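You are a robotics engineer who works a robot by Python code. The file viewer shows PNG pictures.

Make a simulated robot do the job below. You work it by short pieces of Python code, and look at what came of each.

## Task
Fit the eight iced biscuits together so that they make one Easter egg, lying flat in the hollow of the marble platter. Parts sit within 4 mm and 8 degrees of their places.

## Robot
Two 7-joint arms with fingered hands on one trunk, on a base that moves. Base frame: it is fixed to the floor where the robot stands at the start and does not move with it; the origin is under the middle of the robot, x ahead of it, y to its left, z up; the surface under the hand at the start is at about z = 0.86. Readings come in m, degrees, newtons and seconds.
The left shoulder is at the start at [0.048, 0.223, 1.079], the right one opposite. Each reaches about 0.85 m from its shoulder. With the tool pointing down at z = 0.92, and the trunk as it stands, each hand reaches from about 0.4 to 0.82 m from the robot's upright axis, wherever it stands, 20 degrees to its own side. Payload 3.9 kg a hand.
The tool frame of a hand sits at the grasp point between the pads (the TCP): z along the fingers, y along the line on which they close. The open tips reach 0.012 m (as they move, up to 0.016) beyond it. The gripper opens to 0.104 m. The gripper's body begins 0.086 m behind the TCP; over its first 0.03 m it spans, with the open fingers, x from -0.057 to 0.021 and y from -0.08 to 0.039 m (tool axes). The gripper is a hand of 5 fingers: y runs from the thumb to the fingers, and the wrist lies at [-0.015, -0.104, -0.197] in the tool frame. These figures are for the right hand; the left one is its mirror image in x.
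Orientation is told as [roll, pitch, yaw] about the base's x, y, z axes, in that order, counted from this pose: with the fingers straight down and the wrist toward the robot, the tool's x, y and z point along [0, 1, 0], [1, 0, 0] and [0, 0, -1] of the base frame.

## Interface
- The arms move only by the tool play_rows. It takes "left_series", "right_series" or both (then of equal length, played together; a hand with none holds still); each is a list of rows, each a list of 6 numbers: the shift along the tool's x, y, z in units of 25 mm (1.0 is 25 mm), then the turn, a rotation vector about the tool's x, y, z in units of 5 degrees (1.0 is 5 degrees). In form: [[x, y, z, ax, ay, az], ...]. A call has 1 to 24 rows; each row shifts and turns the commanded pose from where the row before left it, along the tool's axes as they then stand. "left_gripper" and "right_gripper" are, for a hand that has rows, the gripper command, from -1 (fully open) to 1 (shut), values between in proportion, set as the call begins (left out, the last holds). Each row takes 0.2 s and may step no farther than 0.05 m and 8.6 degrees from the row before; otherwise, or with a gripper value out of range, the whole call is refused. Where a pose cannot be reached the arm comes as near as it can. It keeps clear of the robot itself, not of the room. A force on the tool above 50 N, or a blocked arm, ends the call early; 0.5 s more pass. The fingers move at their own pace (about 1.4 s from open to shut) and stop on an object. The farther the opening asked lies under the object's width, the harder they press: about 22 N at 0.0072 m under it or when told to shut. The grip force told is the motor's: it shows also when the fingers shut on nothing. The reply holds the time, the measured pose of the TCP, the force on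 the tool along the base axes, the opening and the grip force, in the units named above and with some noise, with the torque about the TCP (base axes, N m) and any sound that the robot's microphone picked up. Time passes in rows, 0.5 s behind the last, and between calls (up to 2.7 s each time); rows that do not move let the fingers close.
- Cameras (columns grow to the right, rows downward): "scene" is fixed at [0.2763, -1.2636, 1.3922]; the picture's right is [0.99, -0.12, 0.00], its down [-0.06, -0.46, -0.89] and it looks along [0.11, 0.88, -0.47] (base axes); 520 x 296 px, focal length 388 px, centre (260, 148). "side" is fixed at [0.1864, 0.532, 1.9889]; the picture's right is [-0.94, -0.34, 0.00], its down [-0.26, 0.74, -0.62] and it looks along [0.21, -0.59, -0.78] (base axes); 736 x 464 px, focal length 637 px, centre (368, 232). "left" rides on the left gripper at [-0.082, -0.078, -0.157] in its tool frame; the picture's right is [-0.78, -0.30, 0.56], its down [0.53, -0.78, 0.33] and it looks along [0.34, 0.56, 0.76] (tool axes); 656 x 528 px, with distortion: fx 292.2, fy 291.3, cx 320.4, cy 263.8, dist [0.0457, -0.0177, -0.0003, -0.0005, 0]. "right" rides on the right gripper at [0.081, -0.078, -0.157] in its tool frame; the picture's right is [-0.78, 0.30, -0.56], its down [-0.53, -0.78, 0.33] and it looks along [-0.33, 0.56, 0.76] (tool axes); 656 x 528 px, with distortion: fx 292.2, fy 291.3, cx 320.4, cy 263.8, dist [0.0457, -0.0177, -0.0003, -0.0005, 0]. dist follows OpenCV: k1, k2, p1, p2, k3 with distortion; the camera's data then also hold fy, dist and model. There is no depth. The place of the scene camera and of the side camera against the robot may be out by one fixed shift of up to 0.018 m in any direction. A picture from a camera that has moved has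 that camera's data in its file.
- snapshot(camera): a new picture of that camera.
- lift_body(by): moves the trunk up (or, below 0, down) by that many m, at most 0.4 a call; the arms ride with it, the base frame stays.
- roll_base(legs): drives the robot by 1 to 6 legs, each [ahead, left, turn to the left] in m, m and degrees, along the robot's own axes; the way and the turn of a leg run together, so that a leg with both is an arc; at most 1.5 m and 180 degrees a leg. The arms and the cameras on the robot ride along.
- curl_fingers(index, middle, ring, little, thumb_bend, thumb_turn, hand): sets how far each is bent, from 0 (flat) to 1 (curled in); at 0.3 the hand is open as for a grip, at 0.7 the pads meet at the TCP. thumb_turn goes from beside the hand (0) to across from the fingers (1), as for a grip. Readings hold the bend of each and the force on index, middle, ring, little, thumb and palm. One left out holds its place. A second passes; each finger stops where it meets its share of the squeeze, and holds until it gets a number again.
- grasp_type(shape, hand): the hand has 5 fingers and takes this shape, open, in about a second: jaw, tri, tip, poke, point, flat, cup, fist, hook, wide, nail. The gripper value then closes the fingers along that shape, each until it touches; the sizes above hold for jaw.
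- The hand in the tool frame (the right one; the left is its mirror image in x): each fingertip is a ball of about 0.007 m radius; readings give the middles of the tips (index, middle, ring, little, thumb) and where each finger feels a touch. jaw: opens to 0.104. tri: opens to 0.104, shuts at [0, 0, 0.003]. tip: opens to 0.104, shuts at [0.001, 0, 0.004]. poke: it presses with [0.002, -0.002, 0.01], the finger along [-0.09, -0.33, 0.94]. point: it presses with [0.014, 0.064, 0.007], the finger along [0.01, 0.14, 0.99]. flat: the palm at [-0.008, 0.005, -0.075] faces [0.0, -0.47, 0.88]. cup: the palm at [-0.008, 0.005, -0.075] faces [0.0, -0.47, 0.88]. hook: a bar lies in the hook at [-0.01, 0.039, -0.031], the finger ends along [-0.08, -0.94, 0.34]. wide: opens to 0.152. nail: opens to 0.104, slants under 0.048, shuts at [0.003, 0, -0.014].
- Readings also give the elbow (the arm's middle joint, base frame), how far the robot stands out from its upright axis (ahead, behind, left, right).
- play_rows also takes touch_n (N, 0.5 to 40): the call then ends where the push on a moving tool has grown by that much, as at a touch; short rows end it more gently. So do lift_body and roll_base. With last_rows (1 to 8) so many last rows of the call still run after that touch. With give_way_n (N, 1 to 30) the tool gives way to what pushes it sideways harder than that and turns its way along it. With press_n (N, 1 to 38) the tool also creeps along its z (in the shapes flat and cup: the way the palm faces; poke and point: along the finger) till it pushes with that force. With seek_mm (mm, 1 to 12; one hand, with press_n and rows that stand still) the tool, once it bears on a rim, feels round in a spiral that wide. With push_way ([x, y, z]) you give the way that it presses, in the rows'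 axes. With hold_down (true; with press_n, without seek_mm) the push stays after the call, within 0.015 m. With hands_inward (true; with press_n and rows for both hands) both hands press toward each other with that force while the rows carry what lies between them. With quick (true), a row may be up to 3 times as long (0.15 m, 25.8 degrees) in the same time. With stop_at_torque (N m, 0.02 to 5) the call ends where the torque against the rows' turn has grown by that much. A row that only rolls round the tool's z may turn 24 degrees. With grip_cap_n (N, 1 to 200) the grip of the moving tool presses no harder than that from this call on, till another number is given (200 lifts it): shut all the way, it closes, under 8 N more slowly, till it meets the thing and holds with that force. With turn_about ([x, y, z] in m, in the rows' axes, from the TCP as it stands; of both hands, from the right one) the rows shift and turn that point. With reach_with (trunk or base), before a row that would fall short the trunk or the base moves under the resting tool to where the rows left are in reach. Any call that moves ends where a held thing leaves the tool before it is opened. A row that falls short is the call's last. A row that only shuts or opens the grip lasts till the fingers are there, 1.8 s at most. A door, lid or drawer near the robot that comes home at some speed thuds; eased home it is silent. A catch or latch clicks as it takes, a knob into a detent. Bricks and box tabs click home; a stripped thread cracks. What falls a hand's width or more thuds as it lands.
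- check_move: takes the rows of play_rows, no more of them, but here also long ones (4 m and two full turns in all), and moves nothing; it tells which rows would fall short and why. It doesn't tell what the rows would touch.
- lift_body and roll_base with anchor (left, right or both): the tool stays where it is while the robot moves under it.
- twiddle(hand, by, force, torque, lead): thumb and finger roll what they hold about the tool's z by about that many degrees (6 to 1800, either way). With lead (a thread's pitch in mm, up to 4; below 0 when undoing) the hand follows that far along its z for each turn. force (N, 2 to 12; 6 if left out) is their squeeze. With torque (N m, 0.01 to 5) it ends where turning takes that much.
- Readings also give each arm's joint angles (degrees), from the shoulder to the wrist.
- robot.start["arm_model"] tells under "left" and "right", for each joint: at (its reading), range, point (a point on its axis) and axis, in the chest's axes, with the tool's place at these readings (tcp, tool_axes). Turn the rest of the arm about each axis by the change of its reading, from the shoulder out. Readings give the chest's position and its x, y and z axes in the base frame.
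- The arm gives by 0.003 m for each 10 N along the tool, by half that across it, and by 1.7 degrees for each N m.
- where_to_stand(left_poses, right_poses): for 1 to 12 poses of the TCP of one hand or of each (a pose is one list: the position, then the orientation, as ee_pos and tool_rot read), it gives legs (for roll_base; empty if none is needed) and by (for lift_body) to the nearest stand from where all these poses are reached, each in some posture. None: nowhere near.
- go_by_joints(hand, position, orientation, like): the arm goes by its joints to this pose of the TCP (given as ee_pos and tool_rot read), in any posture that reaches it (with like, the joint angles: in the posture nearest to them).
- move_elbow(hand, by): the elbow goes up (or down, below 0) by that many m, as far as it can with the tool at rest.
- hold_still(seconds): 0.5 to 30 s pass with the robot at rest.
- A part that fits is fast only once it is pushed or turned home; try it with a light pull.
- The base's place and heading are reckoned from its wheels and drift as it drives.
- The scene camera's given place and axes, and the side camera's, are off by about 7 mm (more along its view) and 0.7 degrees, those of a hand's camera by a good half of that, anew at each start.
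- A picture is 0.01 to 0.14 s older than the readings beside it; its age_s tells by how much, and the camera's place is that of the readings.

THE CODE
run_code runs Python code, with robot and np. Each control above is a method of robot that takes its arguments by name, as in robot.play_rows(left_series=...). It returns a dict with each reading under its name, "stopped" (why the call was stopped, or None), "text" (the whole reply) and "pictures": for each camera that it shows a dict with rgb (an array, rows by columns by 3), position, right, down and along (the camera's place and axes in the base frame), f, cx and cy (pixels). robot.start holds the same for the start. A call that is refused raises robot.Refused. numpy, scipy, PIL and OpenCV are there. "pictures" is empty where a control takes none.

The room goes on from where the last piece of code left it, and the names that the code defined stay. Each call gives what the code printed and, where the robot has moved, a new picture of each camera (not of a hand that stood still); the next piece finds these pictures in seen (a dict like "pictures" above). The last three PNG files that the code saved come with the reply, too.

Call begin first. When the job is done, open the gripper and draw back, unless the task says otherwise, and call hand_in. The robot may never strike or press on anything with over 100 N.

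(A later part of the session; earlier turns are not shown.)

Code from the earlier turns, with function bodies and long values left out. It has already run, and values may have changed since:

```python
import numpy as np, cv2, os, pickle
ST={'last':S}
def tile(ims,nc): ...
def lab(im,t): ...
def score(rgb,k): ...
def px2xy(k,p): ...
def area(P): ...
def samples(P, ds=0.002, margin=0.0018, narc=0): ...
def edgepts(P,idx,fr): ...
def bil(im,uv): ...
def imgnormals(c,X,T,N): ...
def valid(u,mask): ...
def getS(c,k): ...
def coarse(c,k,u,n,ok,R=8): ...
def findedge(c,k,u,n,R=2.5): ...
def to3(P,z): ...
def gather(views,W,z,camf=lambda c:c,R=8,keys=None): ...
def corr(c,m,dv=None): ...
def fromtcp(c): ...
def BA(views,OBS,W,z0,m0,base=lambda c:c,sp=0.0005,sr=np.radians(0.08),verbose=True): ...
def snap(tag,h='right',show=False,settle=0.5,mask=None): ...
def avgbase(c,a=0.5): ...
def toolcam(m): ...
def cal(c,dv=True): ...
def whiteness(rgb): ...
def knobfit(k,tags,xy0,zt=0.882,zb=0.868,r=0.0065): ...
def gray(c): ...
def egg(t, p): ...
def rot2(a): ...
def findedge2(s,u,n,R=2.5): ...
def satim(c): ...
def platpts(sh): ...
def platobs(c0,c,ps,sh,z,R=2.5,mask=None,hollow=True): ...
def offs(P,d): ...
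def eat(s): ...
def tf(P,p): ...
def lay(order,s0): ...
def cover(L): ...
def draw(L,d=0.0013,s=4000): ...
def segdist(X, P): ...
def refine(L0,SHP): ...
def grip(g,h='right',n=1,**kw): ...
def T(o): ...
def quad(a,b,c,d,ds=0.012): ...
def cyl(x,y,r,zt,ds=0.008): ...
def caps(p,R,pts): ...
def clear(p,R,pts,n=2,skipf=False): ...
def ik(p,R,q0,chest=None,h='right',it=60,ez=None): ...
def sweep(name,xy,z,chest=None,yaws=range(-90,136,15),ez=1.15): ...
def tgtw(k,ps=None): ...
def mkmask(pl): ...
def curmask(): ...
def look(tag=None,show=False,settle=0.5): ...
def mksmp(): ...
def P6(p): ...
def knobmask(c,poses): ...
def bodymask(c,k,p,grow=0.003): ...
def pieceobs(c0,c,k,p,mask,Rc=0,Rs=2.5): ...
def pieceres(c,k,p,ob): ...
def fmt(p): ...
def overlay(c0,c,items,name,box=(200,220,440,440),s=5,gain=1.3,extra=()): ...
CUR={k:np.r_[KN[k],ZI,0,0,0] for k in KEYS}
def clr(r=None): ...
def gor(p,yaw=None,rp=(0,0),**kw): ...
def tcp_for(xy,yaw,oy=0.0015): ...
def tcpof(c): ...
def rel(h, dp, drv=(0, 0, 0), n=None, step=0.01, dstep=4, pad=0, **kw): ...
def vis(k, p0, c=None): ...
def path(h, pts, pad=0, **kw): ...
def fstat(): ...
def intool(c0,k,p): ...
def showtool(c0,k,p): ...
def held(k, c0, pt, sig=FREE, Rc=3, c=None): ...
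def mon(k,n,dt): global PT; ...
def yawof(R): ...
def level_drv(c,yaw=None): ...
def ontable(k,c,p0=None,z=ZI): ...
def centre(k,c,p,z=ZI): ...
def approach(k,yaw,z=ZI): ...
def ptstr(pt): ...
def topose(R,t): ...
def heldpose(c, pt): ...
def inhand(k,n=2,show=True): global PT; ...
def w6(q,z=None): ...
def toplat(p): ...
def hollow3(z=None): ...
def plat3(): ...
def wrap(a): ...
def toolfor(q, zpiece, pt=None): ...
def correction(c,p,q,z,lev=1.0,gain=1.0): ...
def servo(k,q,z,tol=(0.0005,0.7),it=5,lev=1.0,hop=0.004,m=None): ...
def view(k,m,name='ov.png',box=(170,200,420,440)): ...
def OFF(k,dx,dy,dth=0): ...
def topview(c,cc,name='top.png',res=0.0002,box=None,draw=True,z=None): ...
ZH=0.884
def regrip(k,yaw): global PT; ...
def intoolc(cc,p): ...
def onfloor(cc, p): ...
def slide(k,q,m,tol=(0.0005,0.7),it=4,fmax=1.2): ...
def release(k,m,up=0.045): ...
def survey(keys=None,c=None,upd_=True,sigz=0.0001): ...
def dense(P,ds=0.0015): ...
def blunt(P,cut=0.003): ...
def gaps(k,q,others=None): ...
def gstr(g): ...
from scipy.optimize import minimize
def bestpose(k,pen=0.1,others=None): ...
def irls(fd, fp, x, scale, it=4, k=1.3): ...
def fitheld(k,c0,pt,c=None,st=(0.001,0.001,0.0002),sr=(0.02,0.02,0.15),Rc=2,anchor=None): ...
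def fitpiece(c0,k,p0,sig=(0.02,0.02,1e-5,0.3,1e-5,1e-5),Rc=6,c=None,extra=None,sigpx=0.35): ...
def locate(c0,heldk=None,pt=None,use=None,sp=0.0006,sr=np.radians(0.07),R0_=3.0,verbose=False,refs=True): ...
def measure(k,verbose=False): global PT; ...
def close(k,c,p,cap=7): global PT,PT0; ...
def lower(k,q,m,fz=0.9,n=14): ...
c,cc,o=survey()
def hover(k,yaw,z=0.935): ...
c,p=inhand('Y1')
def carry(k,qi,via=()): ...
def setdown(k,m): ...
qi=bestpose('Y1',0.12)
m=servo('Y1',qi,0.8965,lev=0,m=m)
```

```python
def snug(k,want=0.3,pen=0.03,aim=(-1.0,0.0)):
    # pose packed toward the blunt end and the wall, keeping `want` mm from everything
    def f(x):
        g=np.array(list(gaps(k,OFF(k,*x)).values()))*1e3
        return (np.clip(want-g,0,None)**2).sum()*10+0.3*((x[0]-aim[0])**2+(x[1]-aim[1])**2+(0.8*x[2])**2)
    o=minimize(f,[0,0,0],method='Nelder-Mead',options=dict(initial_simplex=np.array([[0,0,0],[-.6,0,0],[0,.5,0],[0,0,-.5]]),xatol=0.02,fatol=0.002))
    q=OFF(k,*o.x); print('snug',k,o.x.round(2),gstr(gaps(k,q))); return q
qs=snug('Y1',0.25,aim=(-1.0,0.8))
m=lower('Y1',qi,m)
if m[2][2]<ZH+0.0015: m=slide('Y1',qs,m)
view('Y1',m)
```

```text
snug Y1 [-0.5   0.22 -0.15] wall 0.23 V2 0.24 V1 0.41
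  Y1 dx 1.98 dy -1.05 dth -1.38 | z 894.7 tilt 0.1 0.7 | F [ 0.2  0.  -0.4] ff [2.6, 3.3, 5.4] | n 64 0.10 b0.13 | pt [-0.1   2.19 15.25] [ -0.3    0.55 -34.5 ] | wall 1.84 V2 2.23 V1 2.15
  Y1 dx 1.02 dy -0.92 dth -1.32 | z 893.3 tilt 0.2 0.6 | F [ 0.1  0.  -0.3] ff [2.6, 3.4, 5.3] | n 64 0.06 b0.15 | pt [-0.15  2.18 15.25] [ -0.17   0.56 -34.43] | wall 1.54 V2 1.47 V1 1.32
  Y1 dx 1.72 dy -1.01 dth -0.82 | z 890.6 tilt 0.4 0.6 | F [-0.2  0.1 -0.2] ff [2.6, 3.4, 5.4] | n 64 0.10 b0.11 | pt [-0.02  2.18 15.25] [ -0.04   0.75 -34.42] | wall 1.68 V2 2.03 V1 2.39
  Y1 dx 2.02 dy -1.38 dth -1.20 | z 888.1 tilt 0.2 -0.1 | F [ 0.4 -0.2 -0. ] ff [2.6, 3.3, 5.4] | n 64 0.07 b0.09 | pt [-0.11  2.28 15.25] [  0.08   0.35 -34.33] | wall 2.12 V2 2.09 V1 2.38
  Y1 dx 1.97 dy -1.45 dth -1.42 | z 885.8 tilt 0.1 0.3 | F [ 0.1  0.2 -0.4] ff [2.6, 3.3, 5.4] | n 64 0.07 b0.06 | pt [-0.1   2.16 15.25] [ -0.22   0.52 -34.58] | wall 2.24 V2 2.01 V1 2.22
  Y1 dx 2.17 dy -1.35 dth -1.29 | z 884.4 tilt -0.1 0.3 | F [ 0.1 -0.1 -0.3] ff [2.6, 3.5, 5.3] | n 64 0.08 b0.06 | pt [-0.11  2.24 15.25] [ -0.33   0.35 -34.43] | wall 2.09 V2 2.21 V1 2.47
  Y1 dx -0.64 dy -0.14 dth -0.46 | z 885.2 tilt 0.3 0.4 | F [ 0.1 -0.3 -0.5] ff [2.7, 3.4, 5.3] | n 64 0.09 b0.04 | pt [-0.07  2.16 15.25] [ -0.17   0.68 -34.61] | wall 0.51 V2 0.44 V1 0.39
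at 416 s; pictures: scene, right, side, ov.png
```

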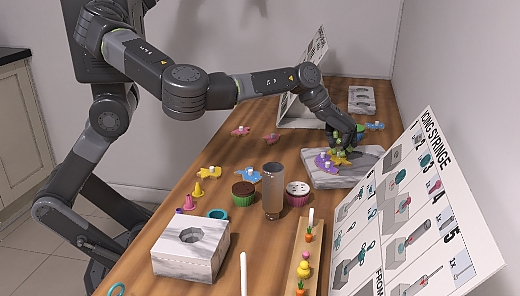

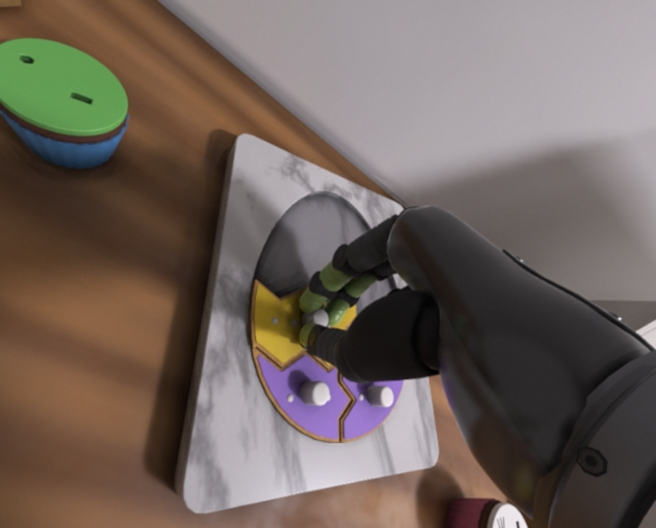

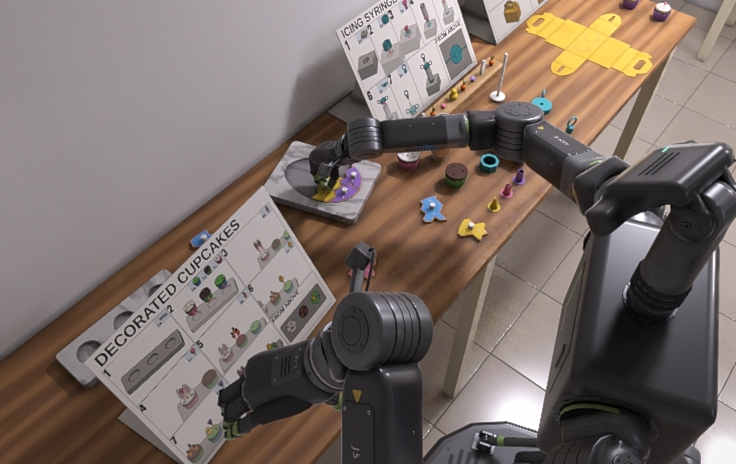

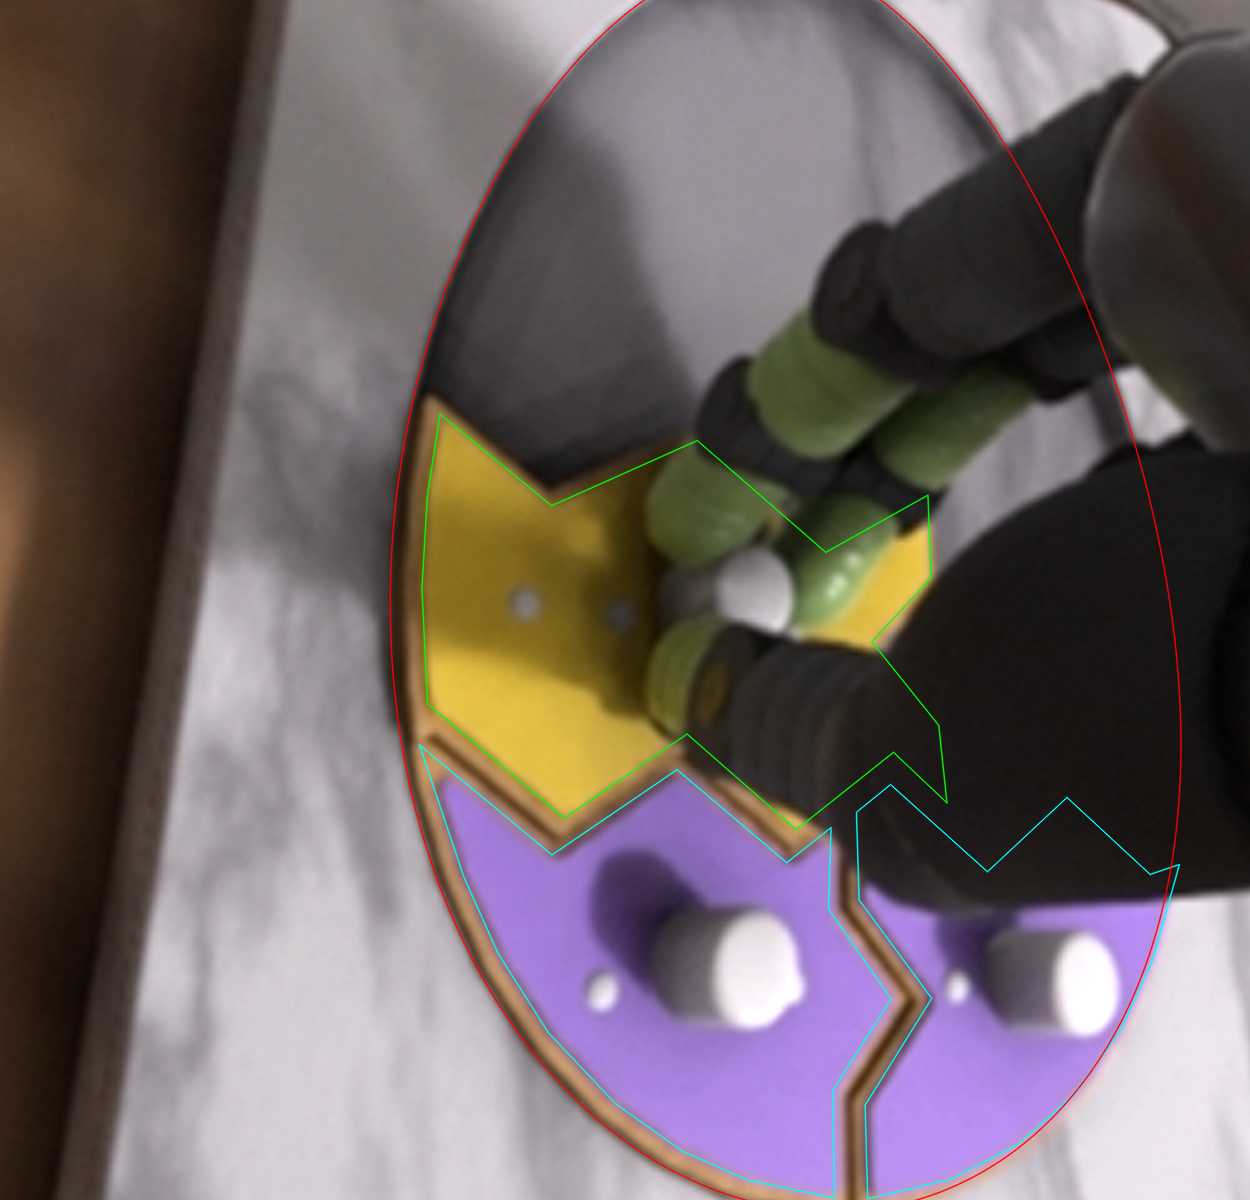

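```python
m=setdown('Y1',m); release('Y1',m)
gor([0.62,-0.45,0.96],-12); c,cc,o=survey(); topview(c,cc)
gor([0.45,-0.38,1.0],30)
hover('Y2',65)
c,p=approach('Y2',65); c,p=close('Y2',c,p)
rel('right',(0,0,0.008),n=3); c,p=inhand('Y2')
```

```text
Y1 dx -0.26 dy 0.23 dth 0.05 | z 884.0 tilt -0.2 0.1 | F [ 0.  -0.8  0. ] ff [2.7, 3.7, 5.4] | n 64 0.08 b0.03 | pt [-0.16  2.33 15.25] [ -0.23   0.15 -34.1 ] | wall 0.30 V2 0.92 V1 0.96
  w 0.0157 gf 0.2 ff [0.1, 0.1, 0.1, 0.1, 0.1, 0.0] F [-0.07, 0.04, 0.08] tips [[0.0092, 0.0142, 0.0038], [-0.0086, 0.0149, 0.0038], [0.0001, -0.016, 0.003]] touch None 
  w 0.0228 gf 0.1 ff [0.0, 0.0, 0.0, 0.0, 0.0, 0.0] F [-0.18, 0.09, -0.51] tips [[0.0085, 0.0192, 0.0032], [-0.0094, 0.018, 0.0041], [-0.0004, -0.0193, 0.0033]] touch None 
t 423.4 stop None pos [0.6197, -0.4498, 0.9601] rot [0.2, 0.3, -12.0] F [-0.1, -0.3, -0.1] w 0.0357 gf 0.1 q [71.3, 54.1, -64.3, 67.4, 60.6, -60.2, 25.9] elb [0.2122, -0.4762, 1.1448]
   clear [(0.092, 'knuck', 'syrsign'), (0.095, 'curl', 'syrsign')]
  locate dv [-0.05  0.01 -0.01] [0.42 0.23 0.4 ] n [7, 106] {} med 0.07 sd [0.22 0.25 0.13]
  V2 dx -0.08 dy 0.48 dth 0.03 z 884.0 n 115 med 0.12 sd [0.03 0.04 0.1  0.06] 
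  V1 dx -0.48 dy 0.01 dth -0.36 z 884.0 n 119 med 0.12 sd [0.03 0.05 0.1  0.08] 
  Y1 dx -0.06 dy 0.66 dth 0.12 z 884.0 n 162 med 0.07 sd [0.03 0.03 0.09 0.05] 
t 426.4 stop None pos [0.4497, -0.381, 0.9988] rot [0.0, -0.5, 30.4] F [-0.1, 0.6, -0.1] w 0.0358 gf 0.0 q [61.1, 81.2, -57.9, 105.1, 91.9, -56.3, -9.3] elb [0.0772, -0.5419, 1.1815]
   clear [(0.138, 'thumb', 'white'), (0.141, 'hand', 'tube')]
t 428.7 stop None pos [0.2726, -0.3807, 0.9806] rot [0.1, 0.3, 64.5] F [-0.1, 0.1, 0.0] w 0.0358 gf 0.0 q [55.4, 107.2, -67.3, 121.5, 126.2, -53.8, -63.7] elb [-0.046, -0.5389, 1.2577]
   clear [(0.09, 'thumb', 'noz'), (0.125, 'fing', 'noz')]
t 429.9 stop None pos [0.2726, -0.3847, 0.9355] rot [-0.3, 0.1, 65.2] F [0.3, -0.9, -0.6] w 0.0358 gf 0.0 q [52.8, 104.6, -73.2, 119.6, 125.0, -47.4, -69.1] elb [-0.0296, -0.5447, 1.2508]
   clear [(0.054, 'thumb', 'noz'), (0.1, 'fing', 'noz')]
seen [274.1 -381.7 868.0 mm, th 0.03, tilt -0.00 -0.00] 103 0.08
  in tool [-0.63  0.78 34.37] rpy [  0.09  -0.35 -65.16]
  in tool [ 0.45  0.55 13.6 ] rpy [ -0.35   0.26 -65.01]
clear [(0.034, 'thumb', 'noz'), (0.059, 'hand', 'noz')]
  w 0.0295 gf 0.1 ff [0.1, 0.0, 0.0, 0.0, 0.0, 0.0] F [-0.05, 0.12, 0.0] tips [[0.0086, 0.0211, 0.0048], [-0.0084, 0.0218, 0.0042], [0.0002, -0.0216, 0.0025]] touch None 
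  w 0.0073 gf 5.7 ff [3.3, 3.1, 0.1, 0.1, 5.2, 0.1] F [0.03, -0.21, 0.32] tips [[0.0086, 0.0094, 0.0033], [-0.0097, 0.0077, 0.0043], [-0.0001, -0.0105, 0.0033]] touch [[0.0046, 0.0057, 0.0041], [-0.0056, 0.0052, 0.0046], None, None, [-0.0004, -0.0058, 0.0033]] 
on table [273.4 -380.3 867.9 mm, th 0.28, tilt 0.00 -0.00] 58 0.11
  pt [ 1.04  1.39 13.81] [ -0.36   0.27 -64.66]
  held [ 1.22  1.19 13.85] [ -0.76   1.02 -63.41] 58 0.14 [0.11 0.16 0.2  0.54 0.88 0.32] [3.1, 3.0, 0.1, 0.0, 5.1, 0.1]
  held [ 1.17  1.19 13.85] [ -0.82   0.78 -63.53] 58 0.12 [0.11 0.16 0.2  0.54 0.88 0.32] [3.0, 3.0, 0.0, 0.0, 5.1, 0.0]
  at [274.6 -380.2 876.1 mm, th 1.47, tilt -0.47 0.54]
at 442 s; pictures: scene, right, side, top.png, ov.png
```

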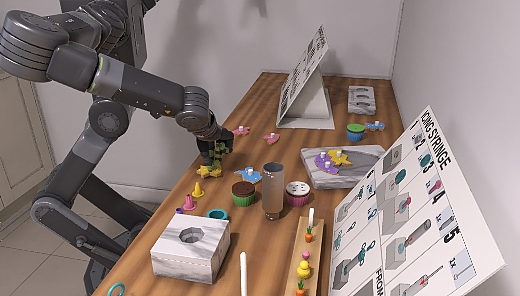

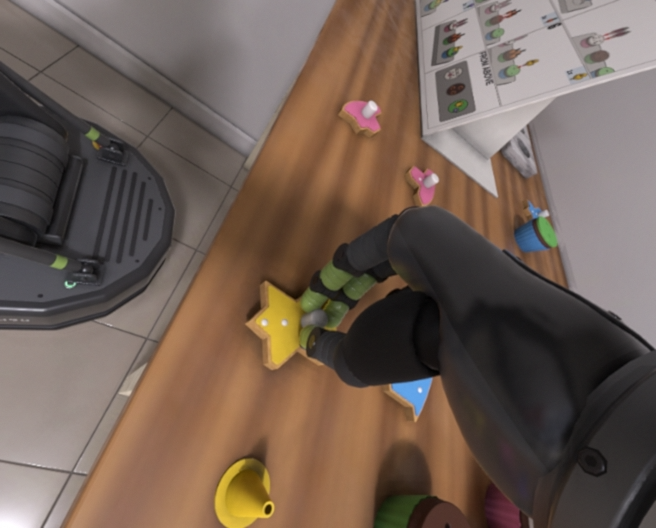

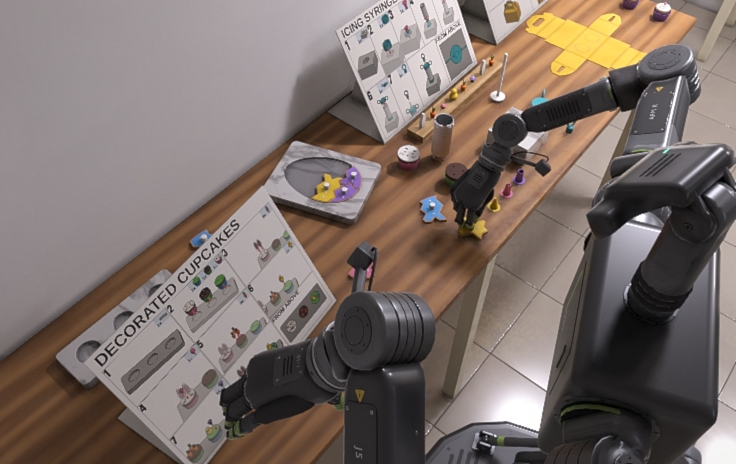

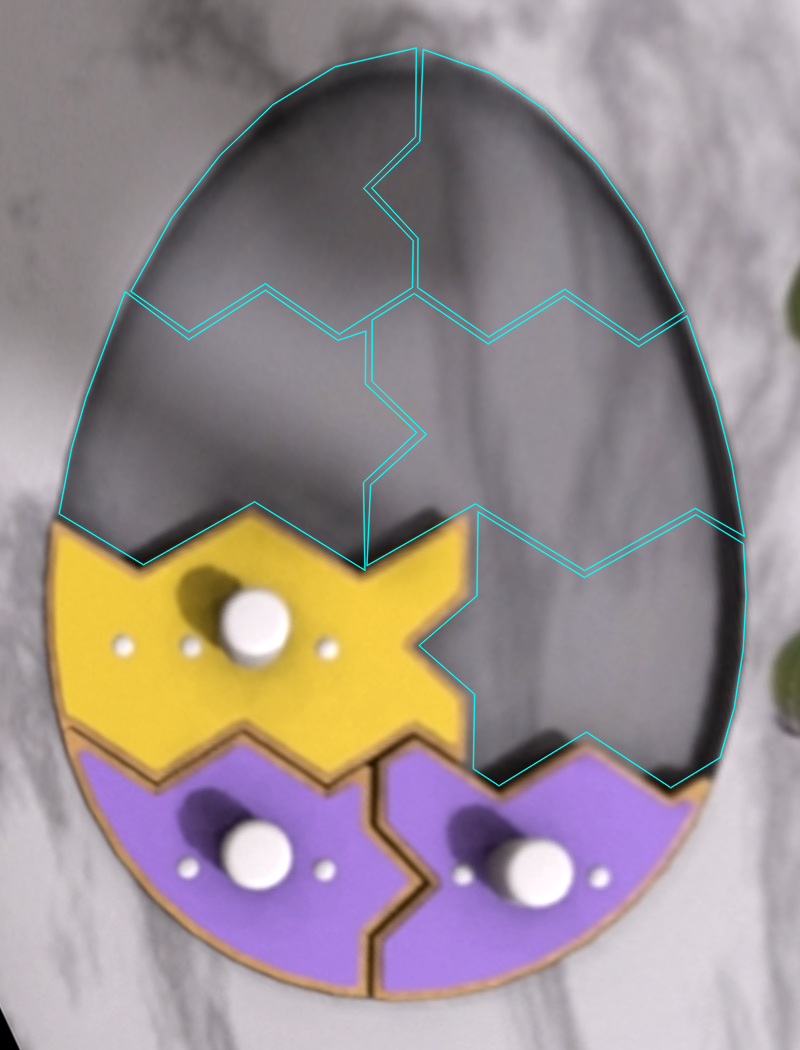

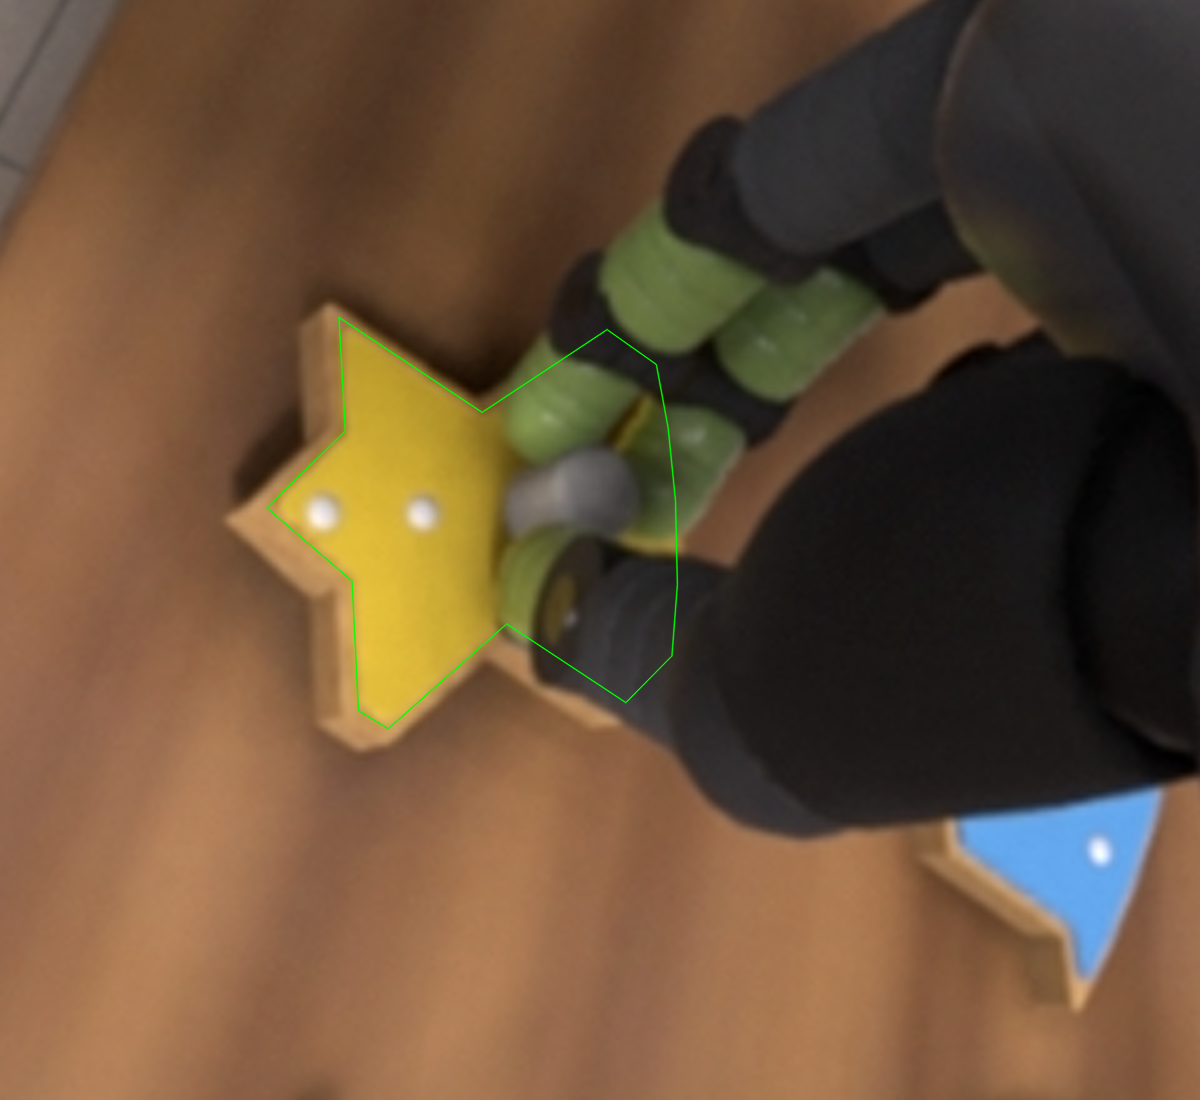

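```python
qi=bestpose('Y2',0.15); qs=snug('Y2',0.3,aim=(-1.0,-0.3))
m=carry('Y2',qi,via=[([0.42,-0.38,0.98],25)])
m=servo('Y2',qi,0.8965,lev=0,m=m,tol=(0.0004,0.6)); view('Y2',m)
```

```text
best Y2 [0.39 0.4  0.43] wall 1.09 V1 1.34 Y1 1.10
snug Y2 [-0.95 -0.23 -0.04] wall 0.30 V1 0.63 Y1 0.75
to [ 0.6106 -0.4449  0.9318] -28.3
t 445.1 stop None pos [0.419, -0.3805, 0.9797] rot [-0.2, 0.5, 25.2] F [0.0, 0.0, -0.3] w 0.0073 gf 6.1 q [57.0, 86.7, -60.1, 112.8, 86.1, -50.3, 0.8] elb [0.0496, -0.5506, 1.1956]
   clear [(0.12, 'thumb', 'brown'), (0.13, 'hand', 'tube')]
t 448.2 stop None pos [0.6117, -0.4449, 0.9598] rot [0.3, -0.1, -28.2] F [0.7, 0.2, 0.1] w 0.0073 gf 5.6 q [68.2, 52.7, -61.3, 72.8, 47.4, -68.8, 47.9] elb [0.2164, -0.4741, 1.1351]
   clear [(0.092, 'knuck', 'syrsign'), (0.096, 'curl', 'syrsign')]
t 449.2 stop None pos [0.609, -0.4445, 0.9307] rot [0.2, 0.4, -28.6] F [0.6, -0.4, 0.0] w 0.0073 gf 5.5 q [65.6, 52.1, -61.6, 71.7, 46.3, -66.5, 49.1] elb [0.2121, -0.47, 1.1236]
   clear [(0.087, 'knuck', 'syrsign'), (0.092, 'curl', 'syrsign')]
  locate dv [-0.04  0.03  0.05] [ 0.28 -0.02 -0.04] n [12, 107] {'V2': 114, 'V1': 105, 'Y1': 161} med 0.09 sd [0.19 0.19 0.11]
  Y2 dx -1.06 dy 0.18 dth 0.28 | z 917.2 tilt 1.2 2.0 | F [-0.1  0.3 -0. ] ff [3.2, 3.1, 5.0] | n 58 0.09 b-0.08 | pt [ 1.02  1.22 13.82] [ -1.71   0.88 -63.34] | wall 0.58 V1 0.30 Y1 0.30
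  Y2 dx 0.47 dy 0.48 dth 0.38 | z 896.8 tilt 1.1 1.9 | F [-0.  -0.3 -0.1] ff [3.1, 3.1, 5.0] | n 52 0.11 b-0.08 | pt [ 1.01  1.35 13.83] [ -1.65   0.7  -63.26] | wall 1.16 V1 1.47 Y1 0.82
at 452 s; pictures: scene, right, side, ov.png
```

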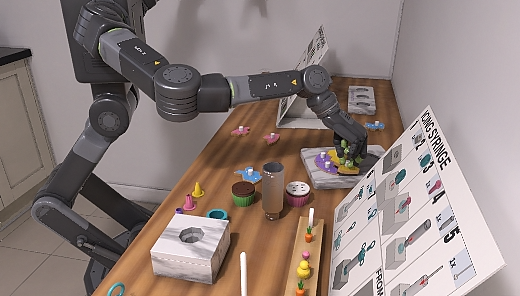

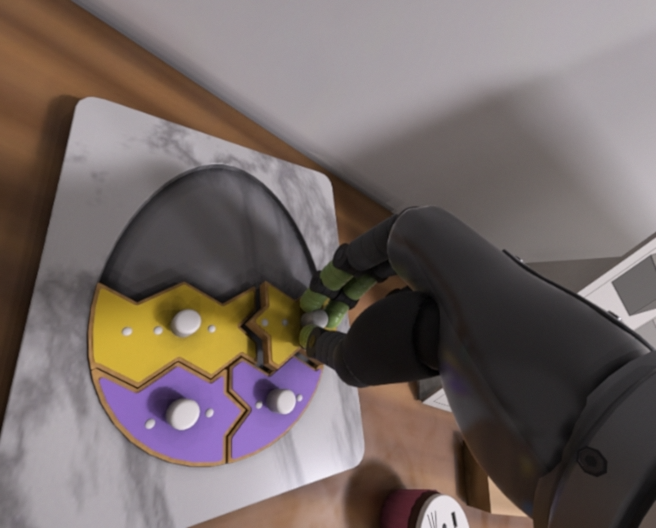

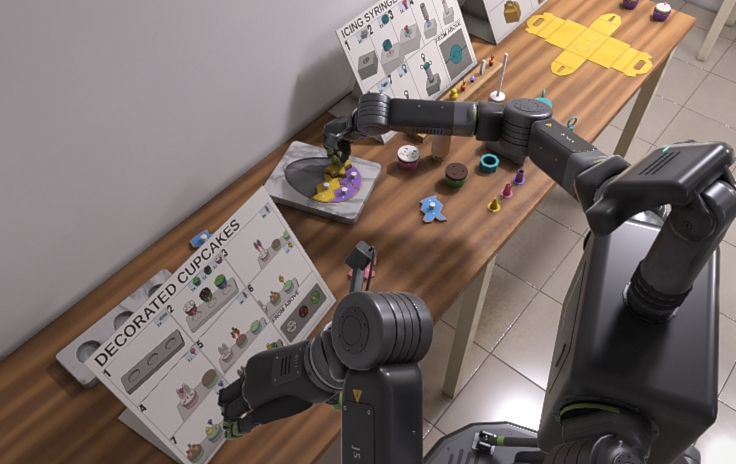

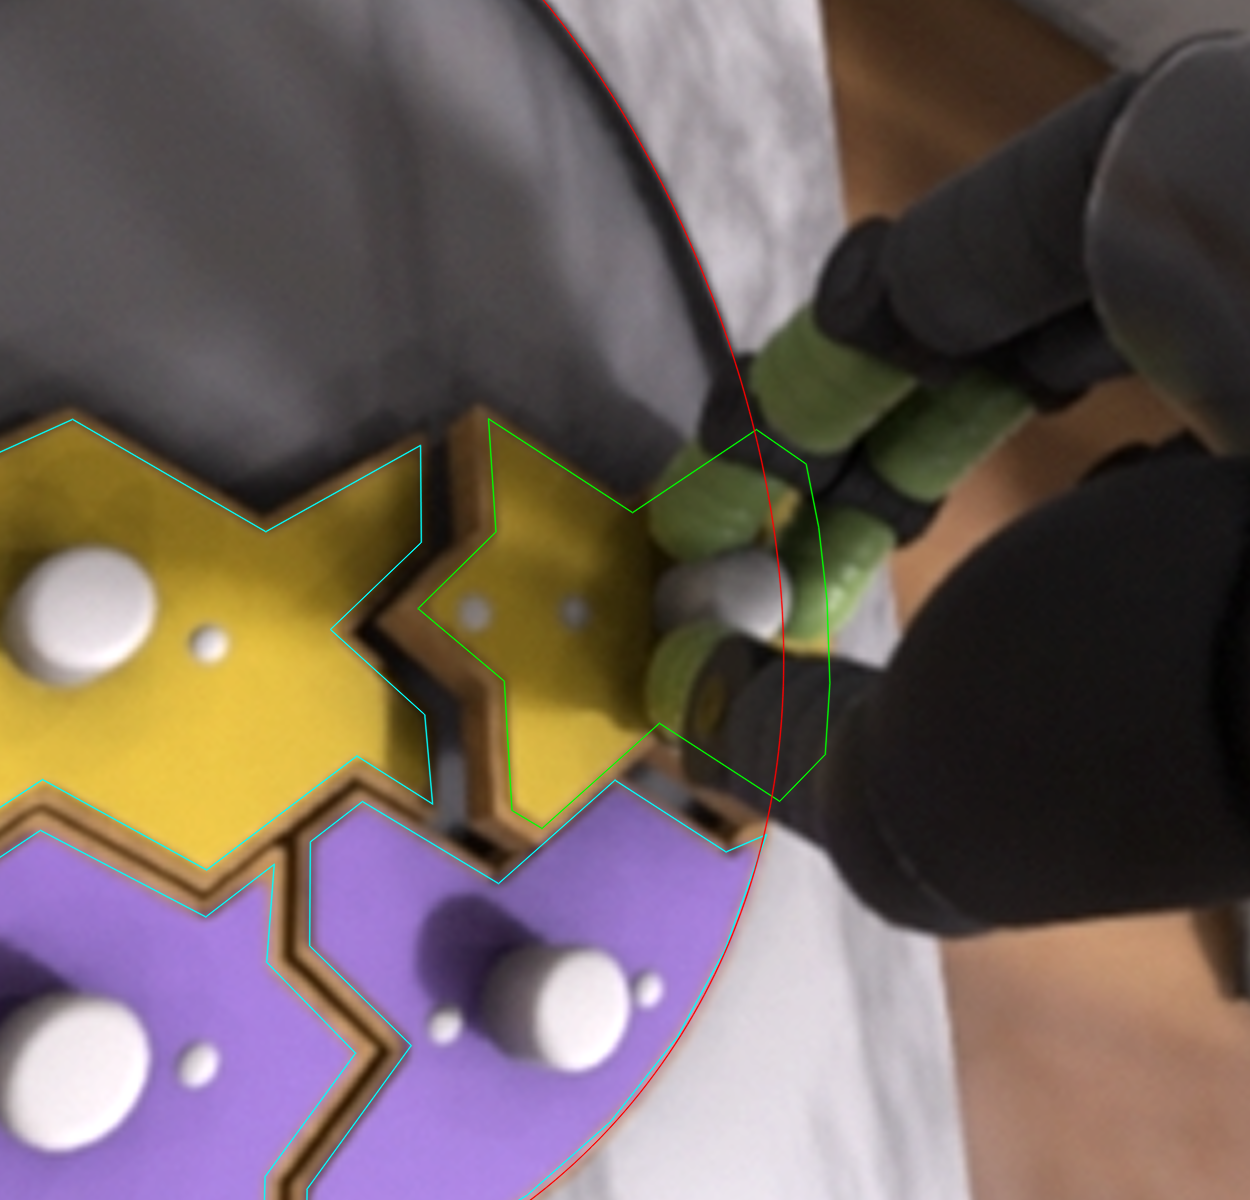

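```python
m=servo('Y2',qi,0.8955,lev=0.7,m=m,tol=(0.0004,0.6),it=3)
m=lower('Y2',qi,m)
if m[2][2]<ZH+0.0015: m=slide('Y2',qs,m)
view('Y2',m)
```

```text
Y2 dx 0.04 dy 1.29 dth 0.64 | z 896.2 tilt 0.4 0.9 | F [-0.  -0.3 -0.2] ff [3.3, 3.0, 5.1] | n 52 0.13 b-0.08 | pt [ 1.06  1.28 13.83] [ -1.72   0.94 -63.28] | wall 1.89 V1 0.63 Y1 0.23
  Y2 dx 0.98 dy -0.26 dth 0.52 | z 896.0 tilt 0.2 0.8 | F [-0.1 -0.1 -0.2] ff [3.3, 3.0, 4.9] | n 53 0.14 b-0.04 | pt [ 0.98  1.27 13.83] [ -1.67   0.77 -63.4 ] | wall 0.44 V1 2.15 Y1 1.03
  Y2 dx 0.47 dy 0.38 dth 0.77 | z 894.8 tilt -0.2 0.9 | F [-0.4  0.1  0.2] ff [3.0, 3.1, 5.0] | n 54 0.14 b-0.04 | pt [ 0.96  1.45 13.83] [ -1.65   0.36 -63.15] | wall 1.11 V1 1.42 Y1 1.08
  Y2 dx 0.24 dy 0.12 dth 0.08 | z 892.5 tilt 0.5 1.2 | F [-0.  -0.   0.1] ff [3.2, 3.1, 5.0] | n 58 0.12 b-0.09 | pt [ 1.09  1.25 13.83] [ -1.94   0.99 -63.35] | wall 0.74 V1 1.52 Y1 1.08
  Y2 dx 0.37 dy 0.49 dth 0.07 | z 890.5 tilt -0.2 0.8 | F [-0.2 -0.3  0.2] ff [3.2, 3.0, 5.0] | n 58 0.16 b-0.13 | pt [ 0.92  1.38 13.84] [ -1.6    0.31 -63.36] | wall 1.11 V1 1.42 Y1 0.72
  Y2 dx 0.33 dy 0.03 dth 0.74 | z 888.1 tilt -0.1 0.8 | F [ 0.  -0.4 -0.3] ff [3.3, 3.1, 5.0] | n 58 0.12 b-0.11 | pt [ 0.98  1.44 13.83] [ -1.52   0.4  -63.19] | wall 0.74 V1 1.55 Y1 1.28
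  Y2 dx 0.43 dy 0.56 dth 0.57 | z 885.7 tilt 0.2 0.9 | F [-0.2  0.2  0.1] ff [3.2, 3.1, 5.0] | n 58 0.10 b-0.18 | pt [ 1.01  1.34 13.83] [ -1.69   0.65 -63.37] | wall 1.28 V1 1.38 Y1 0.83
  Y2 dx 0.50 dy 0.38 dth 0.26 | z 884.5 tilt 0.3 -0.1 | F [-0.3  0.   0.1] ff [3.2, 3.2, 5.0] | n 58 0.14 b-0.12 | pt [ 1.07  1.47 13.84] [ -0.68   0.85 -63.68] | wall 1.04 V1 1.61 Y1 0.77
  Y2 dx 0.49 dy 0.07 dth 0.06 | z 884.2 tilt -0.2 -0.2 | F [-0.   0.4  1.8] ff [3.5, 3.3, 5.2] | n 58 0.08 b-0.11 | pt [ 0.86  1.64 13.83] [ -0.61   0.35 -63.88] | wall 0.69 V1 1.76 Y1 0.86
contact at 884.2
  Y2 dx -0.08 dy 0.10 dth 0.45 | z 884.5 tilt 0.1 -0.0 | F [-0.1 -0.1  0. ] ff [3.3, 3.1, 5.4] | n 58 0.12 b-0.13 | pt [ 1.02  1.44 13.84] [ -0.77   0.61 -63.5 ] | wall 0.75 V1 1.21 Y1 1.08
  Y2 dx -1.28 dy -0.17 dth -0.03 | z 884.8 tilt -0.1 0.7 | F [ 0.1 -0.4  0.4] ff [3.2, 3.2, 5.2] | n 58 0.10 b-0.10 | pt [ 0.98  1.45 13.83] [ -1.35   0.31 -63.46] | wall 0.25 V1 0.41 Y1 0.57
at 466 s; pictures: scene, right, side, ov.png
```

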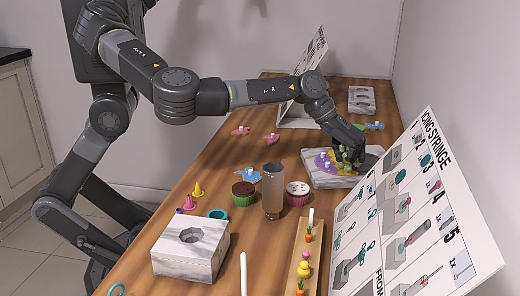

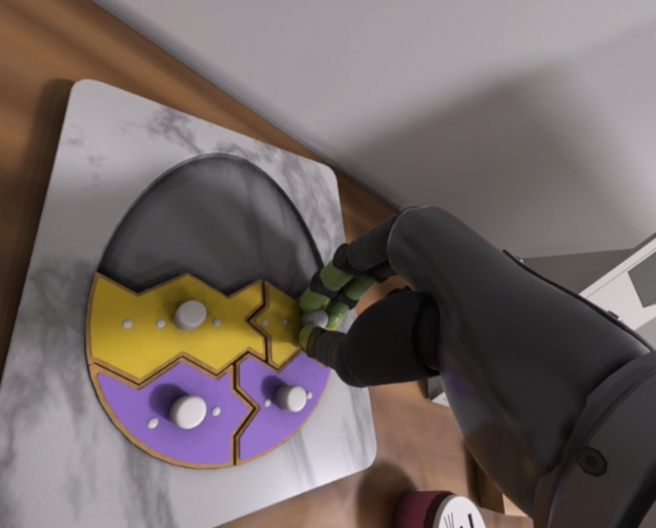

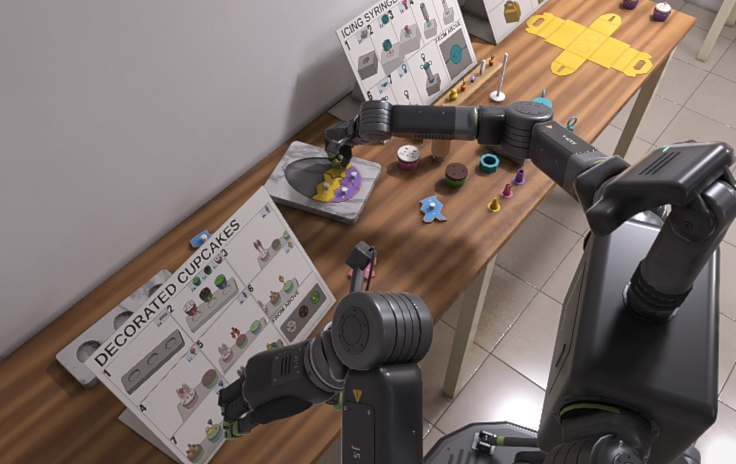

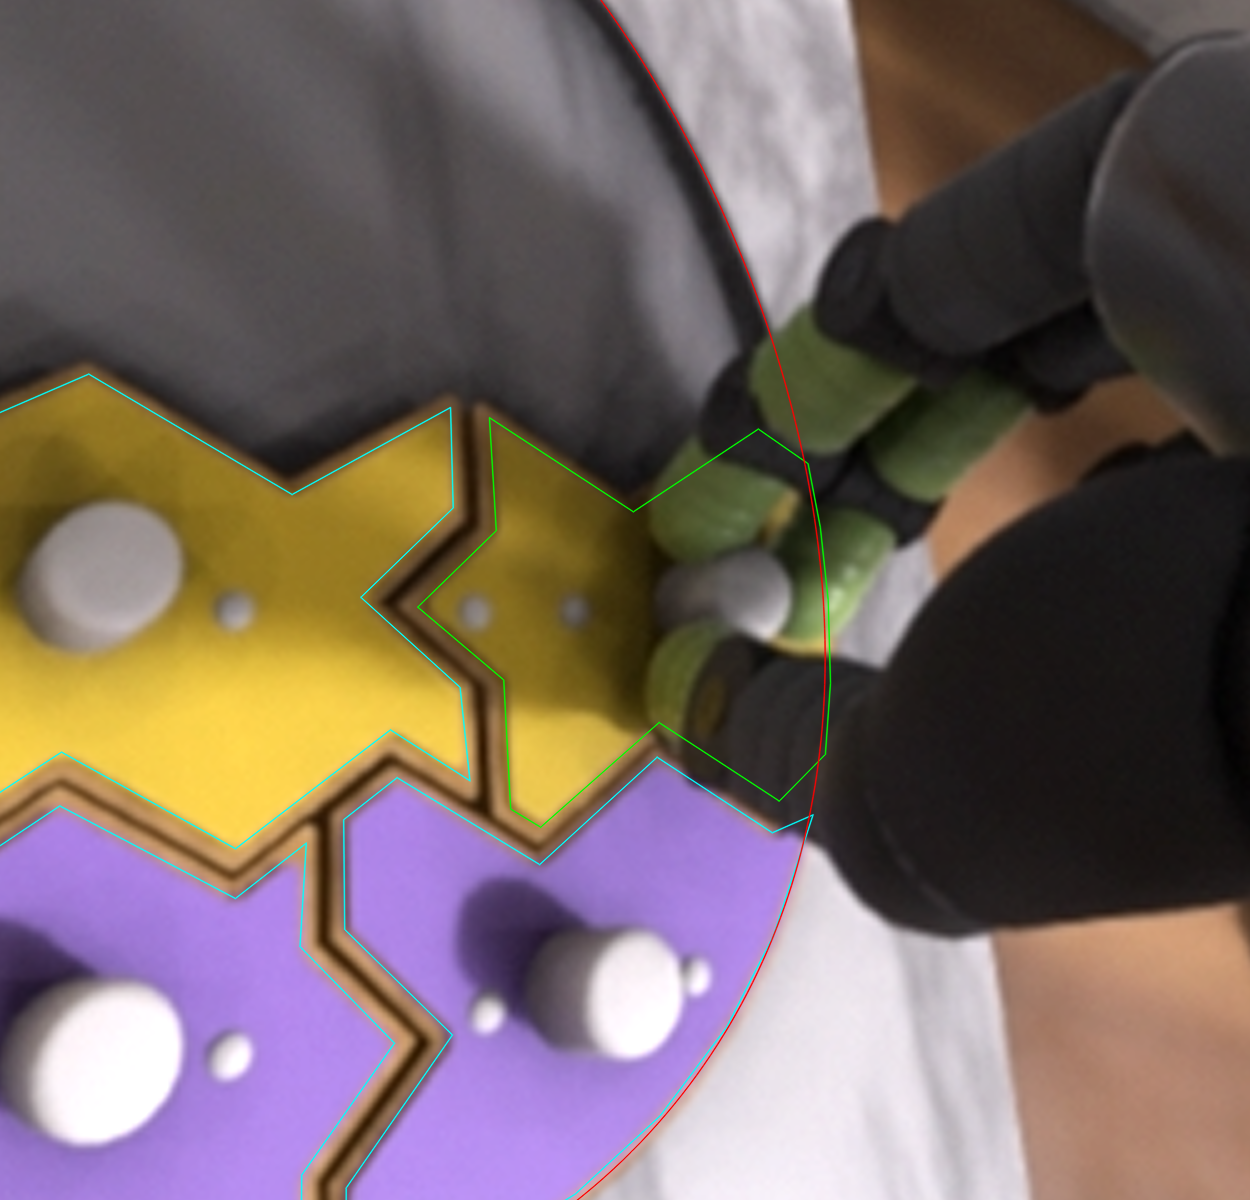

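```python
release('Y2',m)
gor([0.63,-0.47,0.96],-14); c,cc,o=survey(); topview(c,cc)
gor([0.47,-0.40,0.99],10)
hover('B1',12)
c,p=approach('B1',12); c,p=close('B1',c,p)
rel('right',(0,0,0.008),n=3); c,p=inhand('B1')
```

```text
w 0.0128 gf 0.0 ff [0.0, 0.0, 0.0, 0.0, 0.0, 0.0] F [-0.1, 0.14, -0.11] tips [[0.0094, 0.0146, 0.0055], [-0.0088, 0.0141, 0.0037], [0.0008, -0.0154, 0.0036]] touch None 
  w 0.0235 gf 0.1 ff [0.0, 0.1, 0.1, 0.0, 0.1, 0.1] F [0.07, 0.23, -0.22] tips [[0.0089, 0.0189, 0.004], [-0.0091, 0.0191, 0.005], [-0.0007, -0.0198, 0.003]] touch None 
t 472.5 stop None pos [0.6296, -0.4693, 0.9612] rot [0.2, 0.0, -14.0] F [0.1, -0.8, 0.2] w 0.0366 gf 0.0 q [69.9, 51.4, -59.2, 61.3, 58.6, -60.8, 22.5] elb [0.2236, -0.4674, 1.1367]
   clear [(0.074, 'knuck', 'syrsign'), (0.078, 'curl', 'syrsign')]
  locate dv [-0.03 -0.01 -0.01] [0.78 0.5  0.4 ] n [3, 112] {} med 0.09 sd [0.25 0.26 0.11]
  V2 dx -0.24 dy 0.48 dth 0.06 z 884.0 n 115 med 0.11 sd [0.03 0.03 0.1  0.06] 
  V1 dx -0.54 dy -0.01 dth -0.29 z 884.0 n 119 med 0.15 sd [0.03 0.04 0.1  0.07] 
  Y1 dx -0.22 dy 0.71 dth 0.21 z 884.0 n 162 med 0.08 sd [0.03 0.02 0.09 0.05] 
  Y2 dx -1.15 dy -0.18 dth 0.57 z 884.0 n 119 med 0.08 sd [0.04 0.04 0.1  0.08] 
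t 475.6 stop None pos [0.4706, -0.398, 0.9908] rot [0.0, -0.3, 9.8] F [-0.1, -0.3, 0.5] w 0.0366 gf 0.0 q [59.2, 79.1, -56.9, 106.2, 73.7, -57.4, 18.4] elb [0.0878, -0.5416, 1.175]
   clear [(0.124, 'thumb', 'white'), (0.126, 'fing', 'white')]
t 477.2 stop None pos [0.3701, -0.4095, 0.9803] rot [0.2, 0.2, 12.2] F [-0.9, -0.4, 0.1] w 0.0366 gf 0.1 q [52.1, 99.7, -60.9, 122.2, 79.6, -43.1, 17.4] elb [-0.0069, -0.5499, 1.2402]
   clear [(0.094, 'thumb', 'brown'), (0.098, 'curl', 'tube')]
t 478.4 stop None pos [0.368, -0.4095, 0.9341] rot [0.2, 0.2, 12.1] F [-0.4, -0.7, -0.1] w 0.0366 gf 0.1 q [48.2, 97.6, -65.5, 120.9, 71.7, -36.5, 21.4] elb [0.0052, -0.5478, 1.2296]
   clear [(0.066, 'thumb', 'brown'), (0.08, 'curl', 'brown')]
seen [370.6 -408.5 868.0 mm, th -0.12, tilt 0.00 -0.00] 114 0.08
  in tool [-0.3   0.61 34.47] rpy [  0.04   0.25 -12.22]
  in tool [-0.46  0.51 14.37] rpy [ -0.03   0.25 -11.71]
clear [(0.051, 'curl', 'brown'), (0.055, 'hand', 'brown')]
  w 0.0289 gf 0.1 ff [0.1, 0.0, 0.0, 0.0, 0.0, 0.0] F [-0.41, 0.09, 0.36] tips [[0.0091, 0.0229, 0.0042], [-0.0097, 0.0218, 0.0053], [-0.0005, -0.0215, 0.003]] touch None 
  w 0.0064 gf 5.4 ff [1.8, 3.5, 0.0, 0.0, 5.2, 0.0] F [0.18, -0.21, -0.25] tips [[0.0088, 0.0071, 0.0037], [-0.0094, 0.0089, 0.0054], [0.0017, -0.0114, 0.0031]] touch [[0.0052, 0.0054, 0.0034], [-0.0048, 0.0052, 0.0051], None, None, [-0.0003, -0.0066, 0.0028]] 
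on table [371.4 -408.0 867.8 mm, th -3.60, tilt 0.00 -0.00] 77 0.14
  pt [-0.23  0.49 14.56] [ -0.04   0.25 -15.3 ]
  held [1.000e-02 5.100e-01 1.461e+01] [  1.19   0.02 -15.64] 76 0.13 [0.1  0.11 0.19 0.57 0.49 0.18] [2.0, 3.5, 0.0, 0.0, 5.3, 0.0]
  held [1.000e-02 5.100e-01 1.461e+01] [  1.21   0.04 -15.64] 76 0.13 [0.1  0.11 0.19 0.57 0.48 0.18] [2.1, 3.6, 0.1, 0.0, 5.2, 0.0]
  at [370.1 -408.0 876.1 mm, th -3.94, tilt 1.15 -0.26]
at 491 s; pictures: scene, right, side, top.png, ov.png
```

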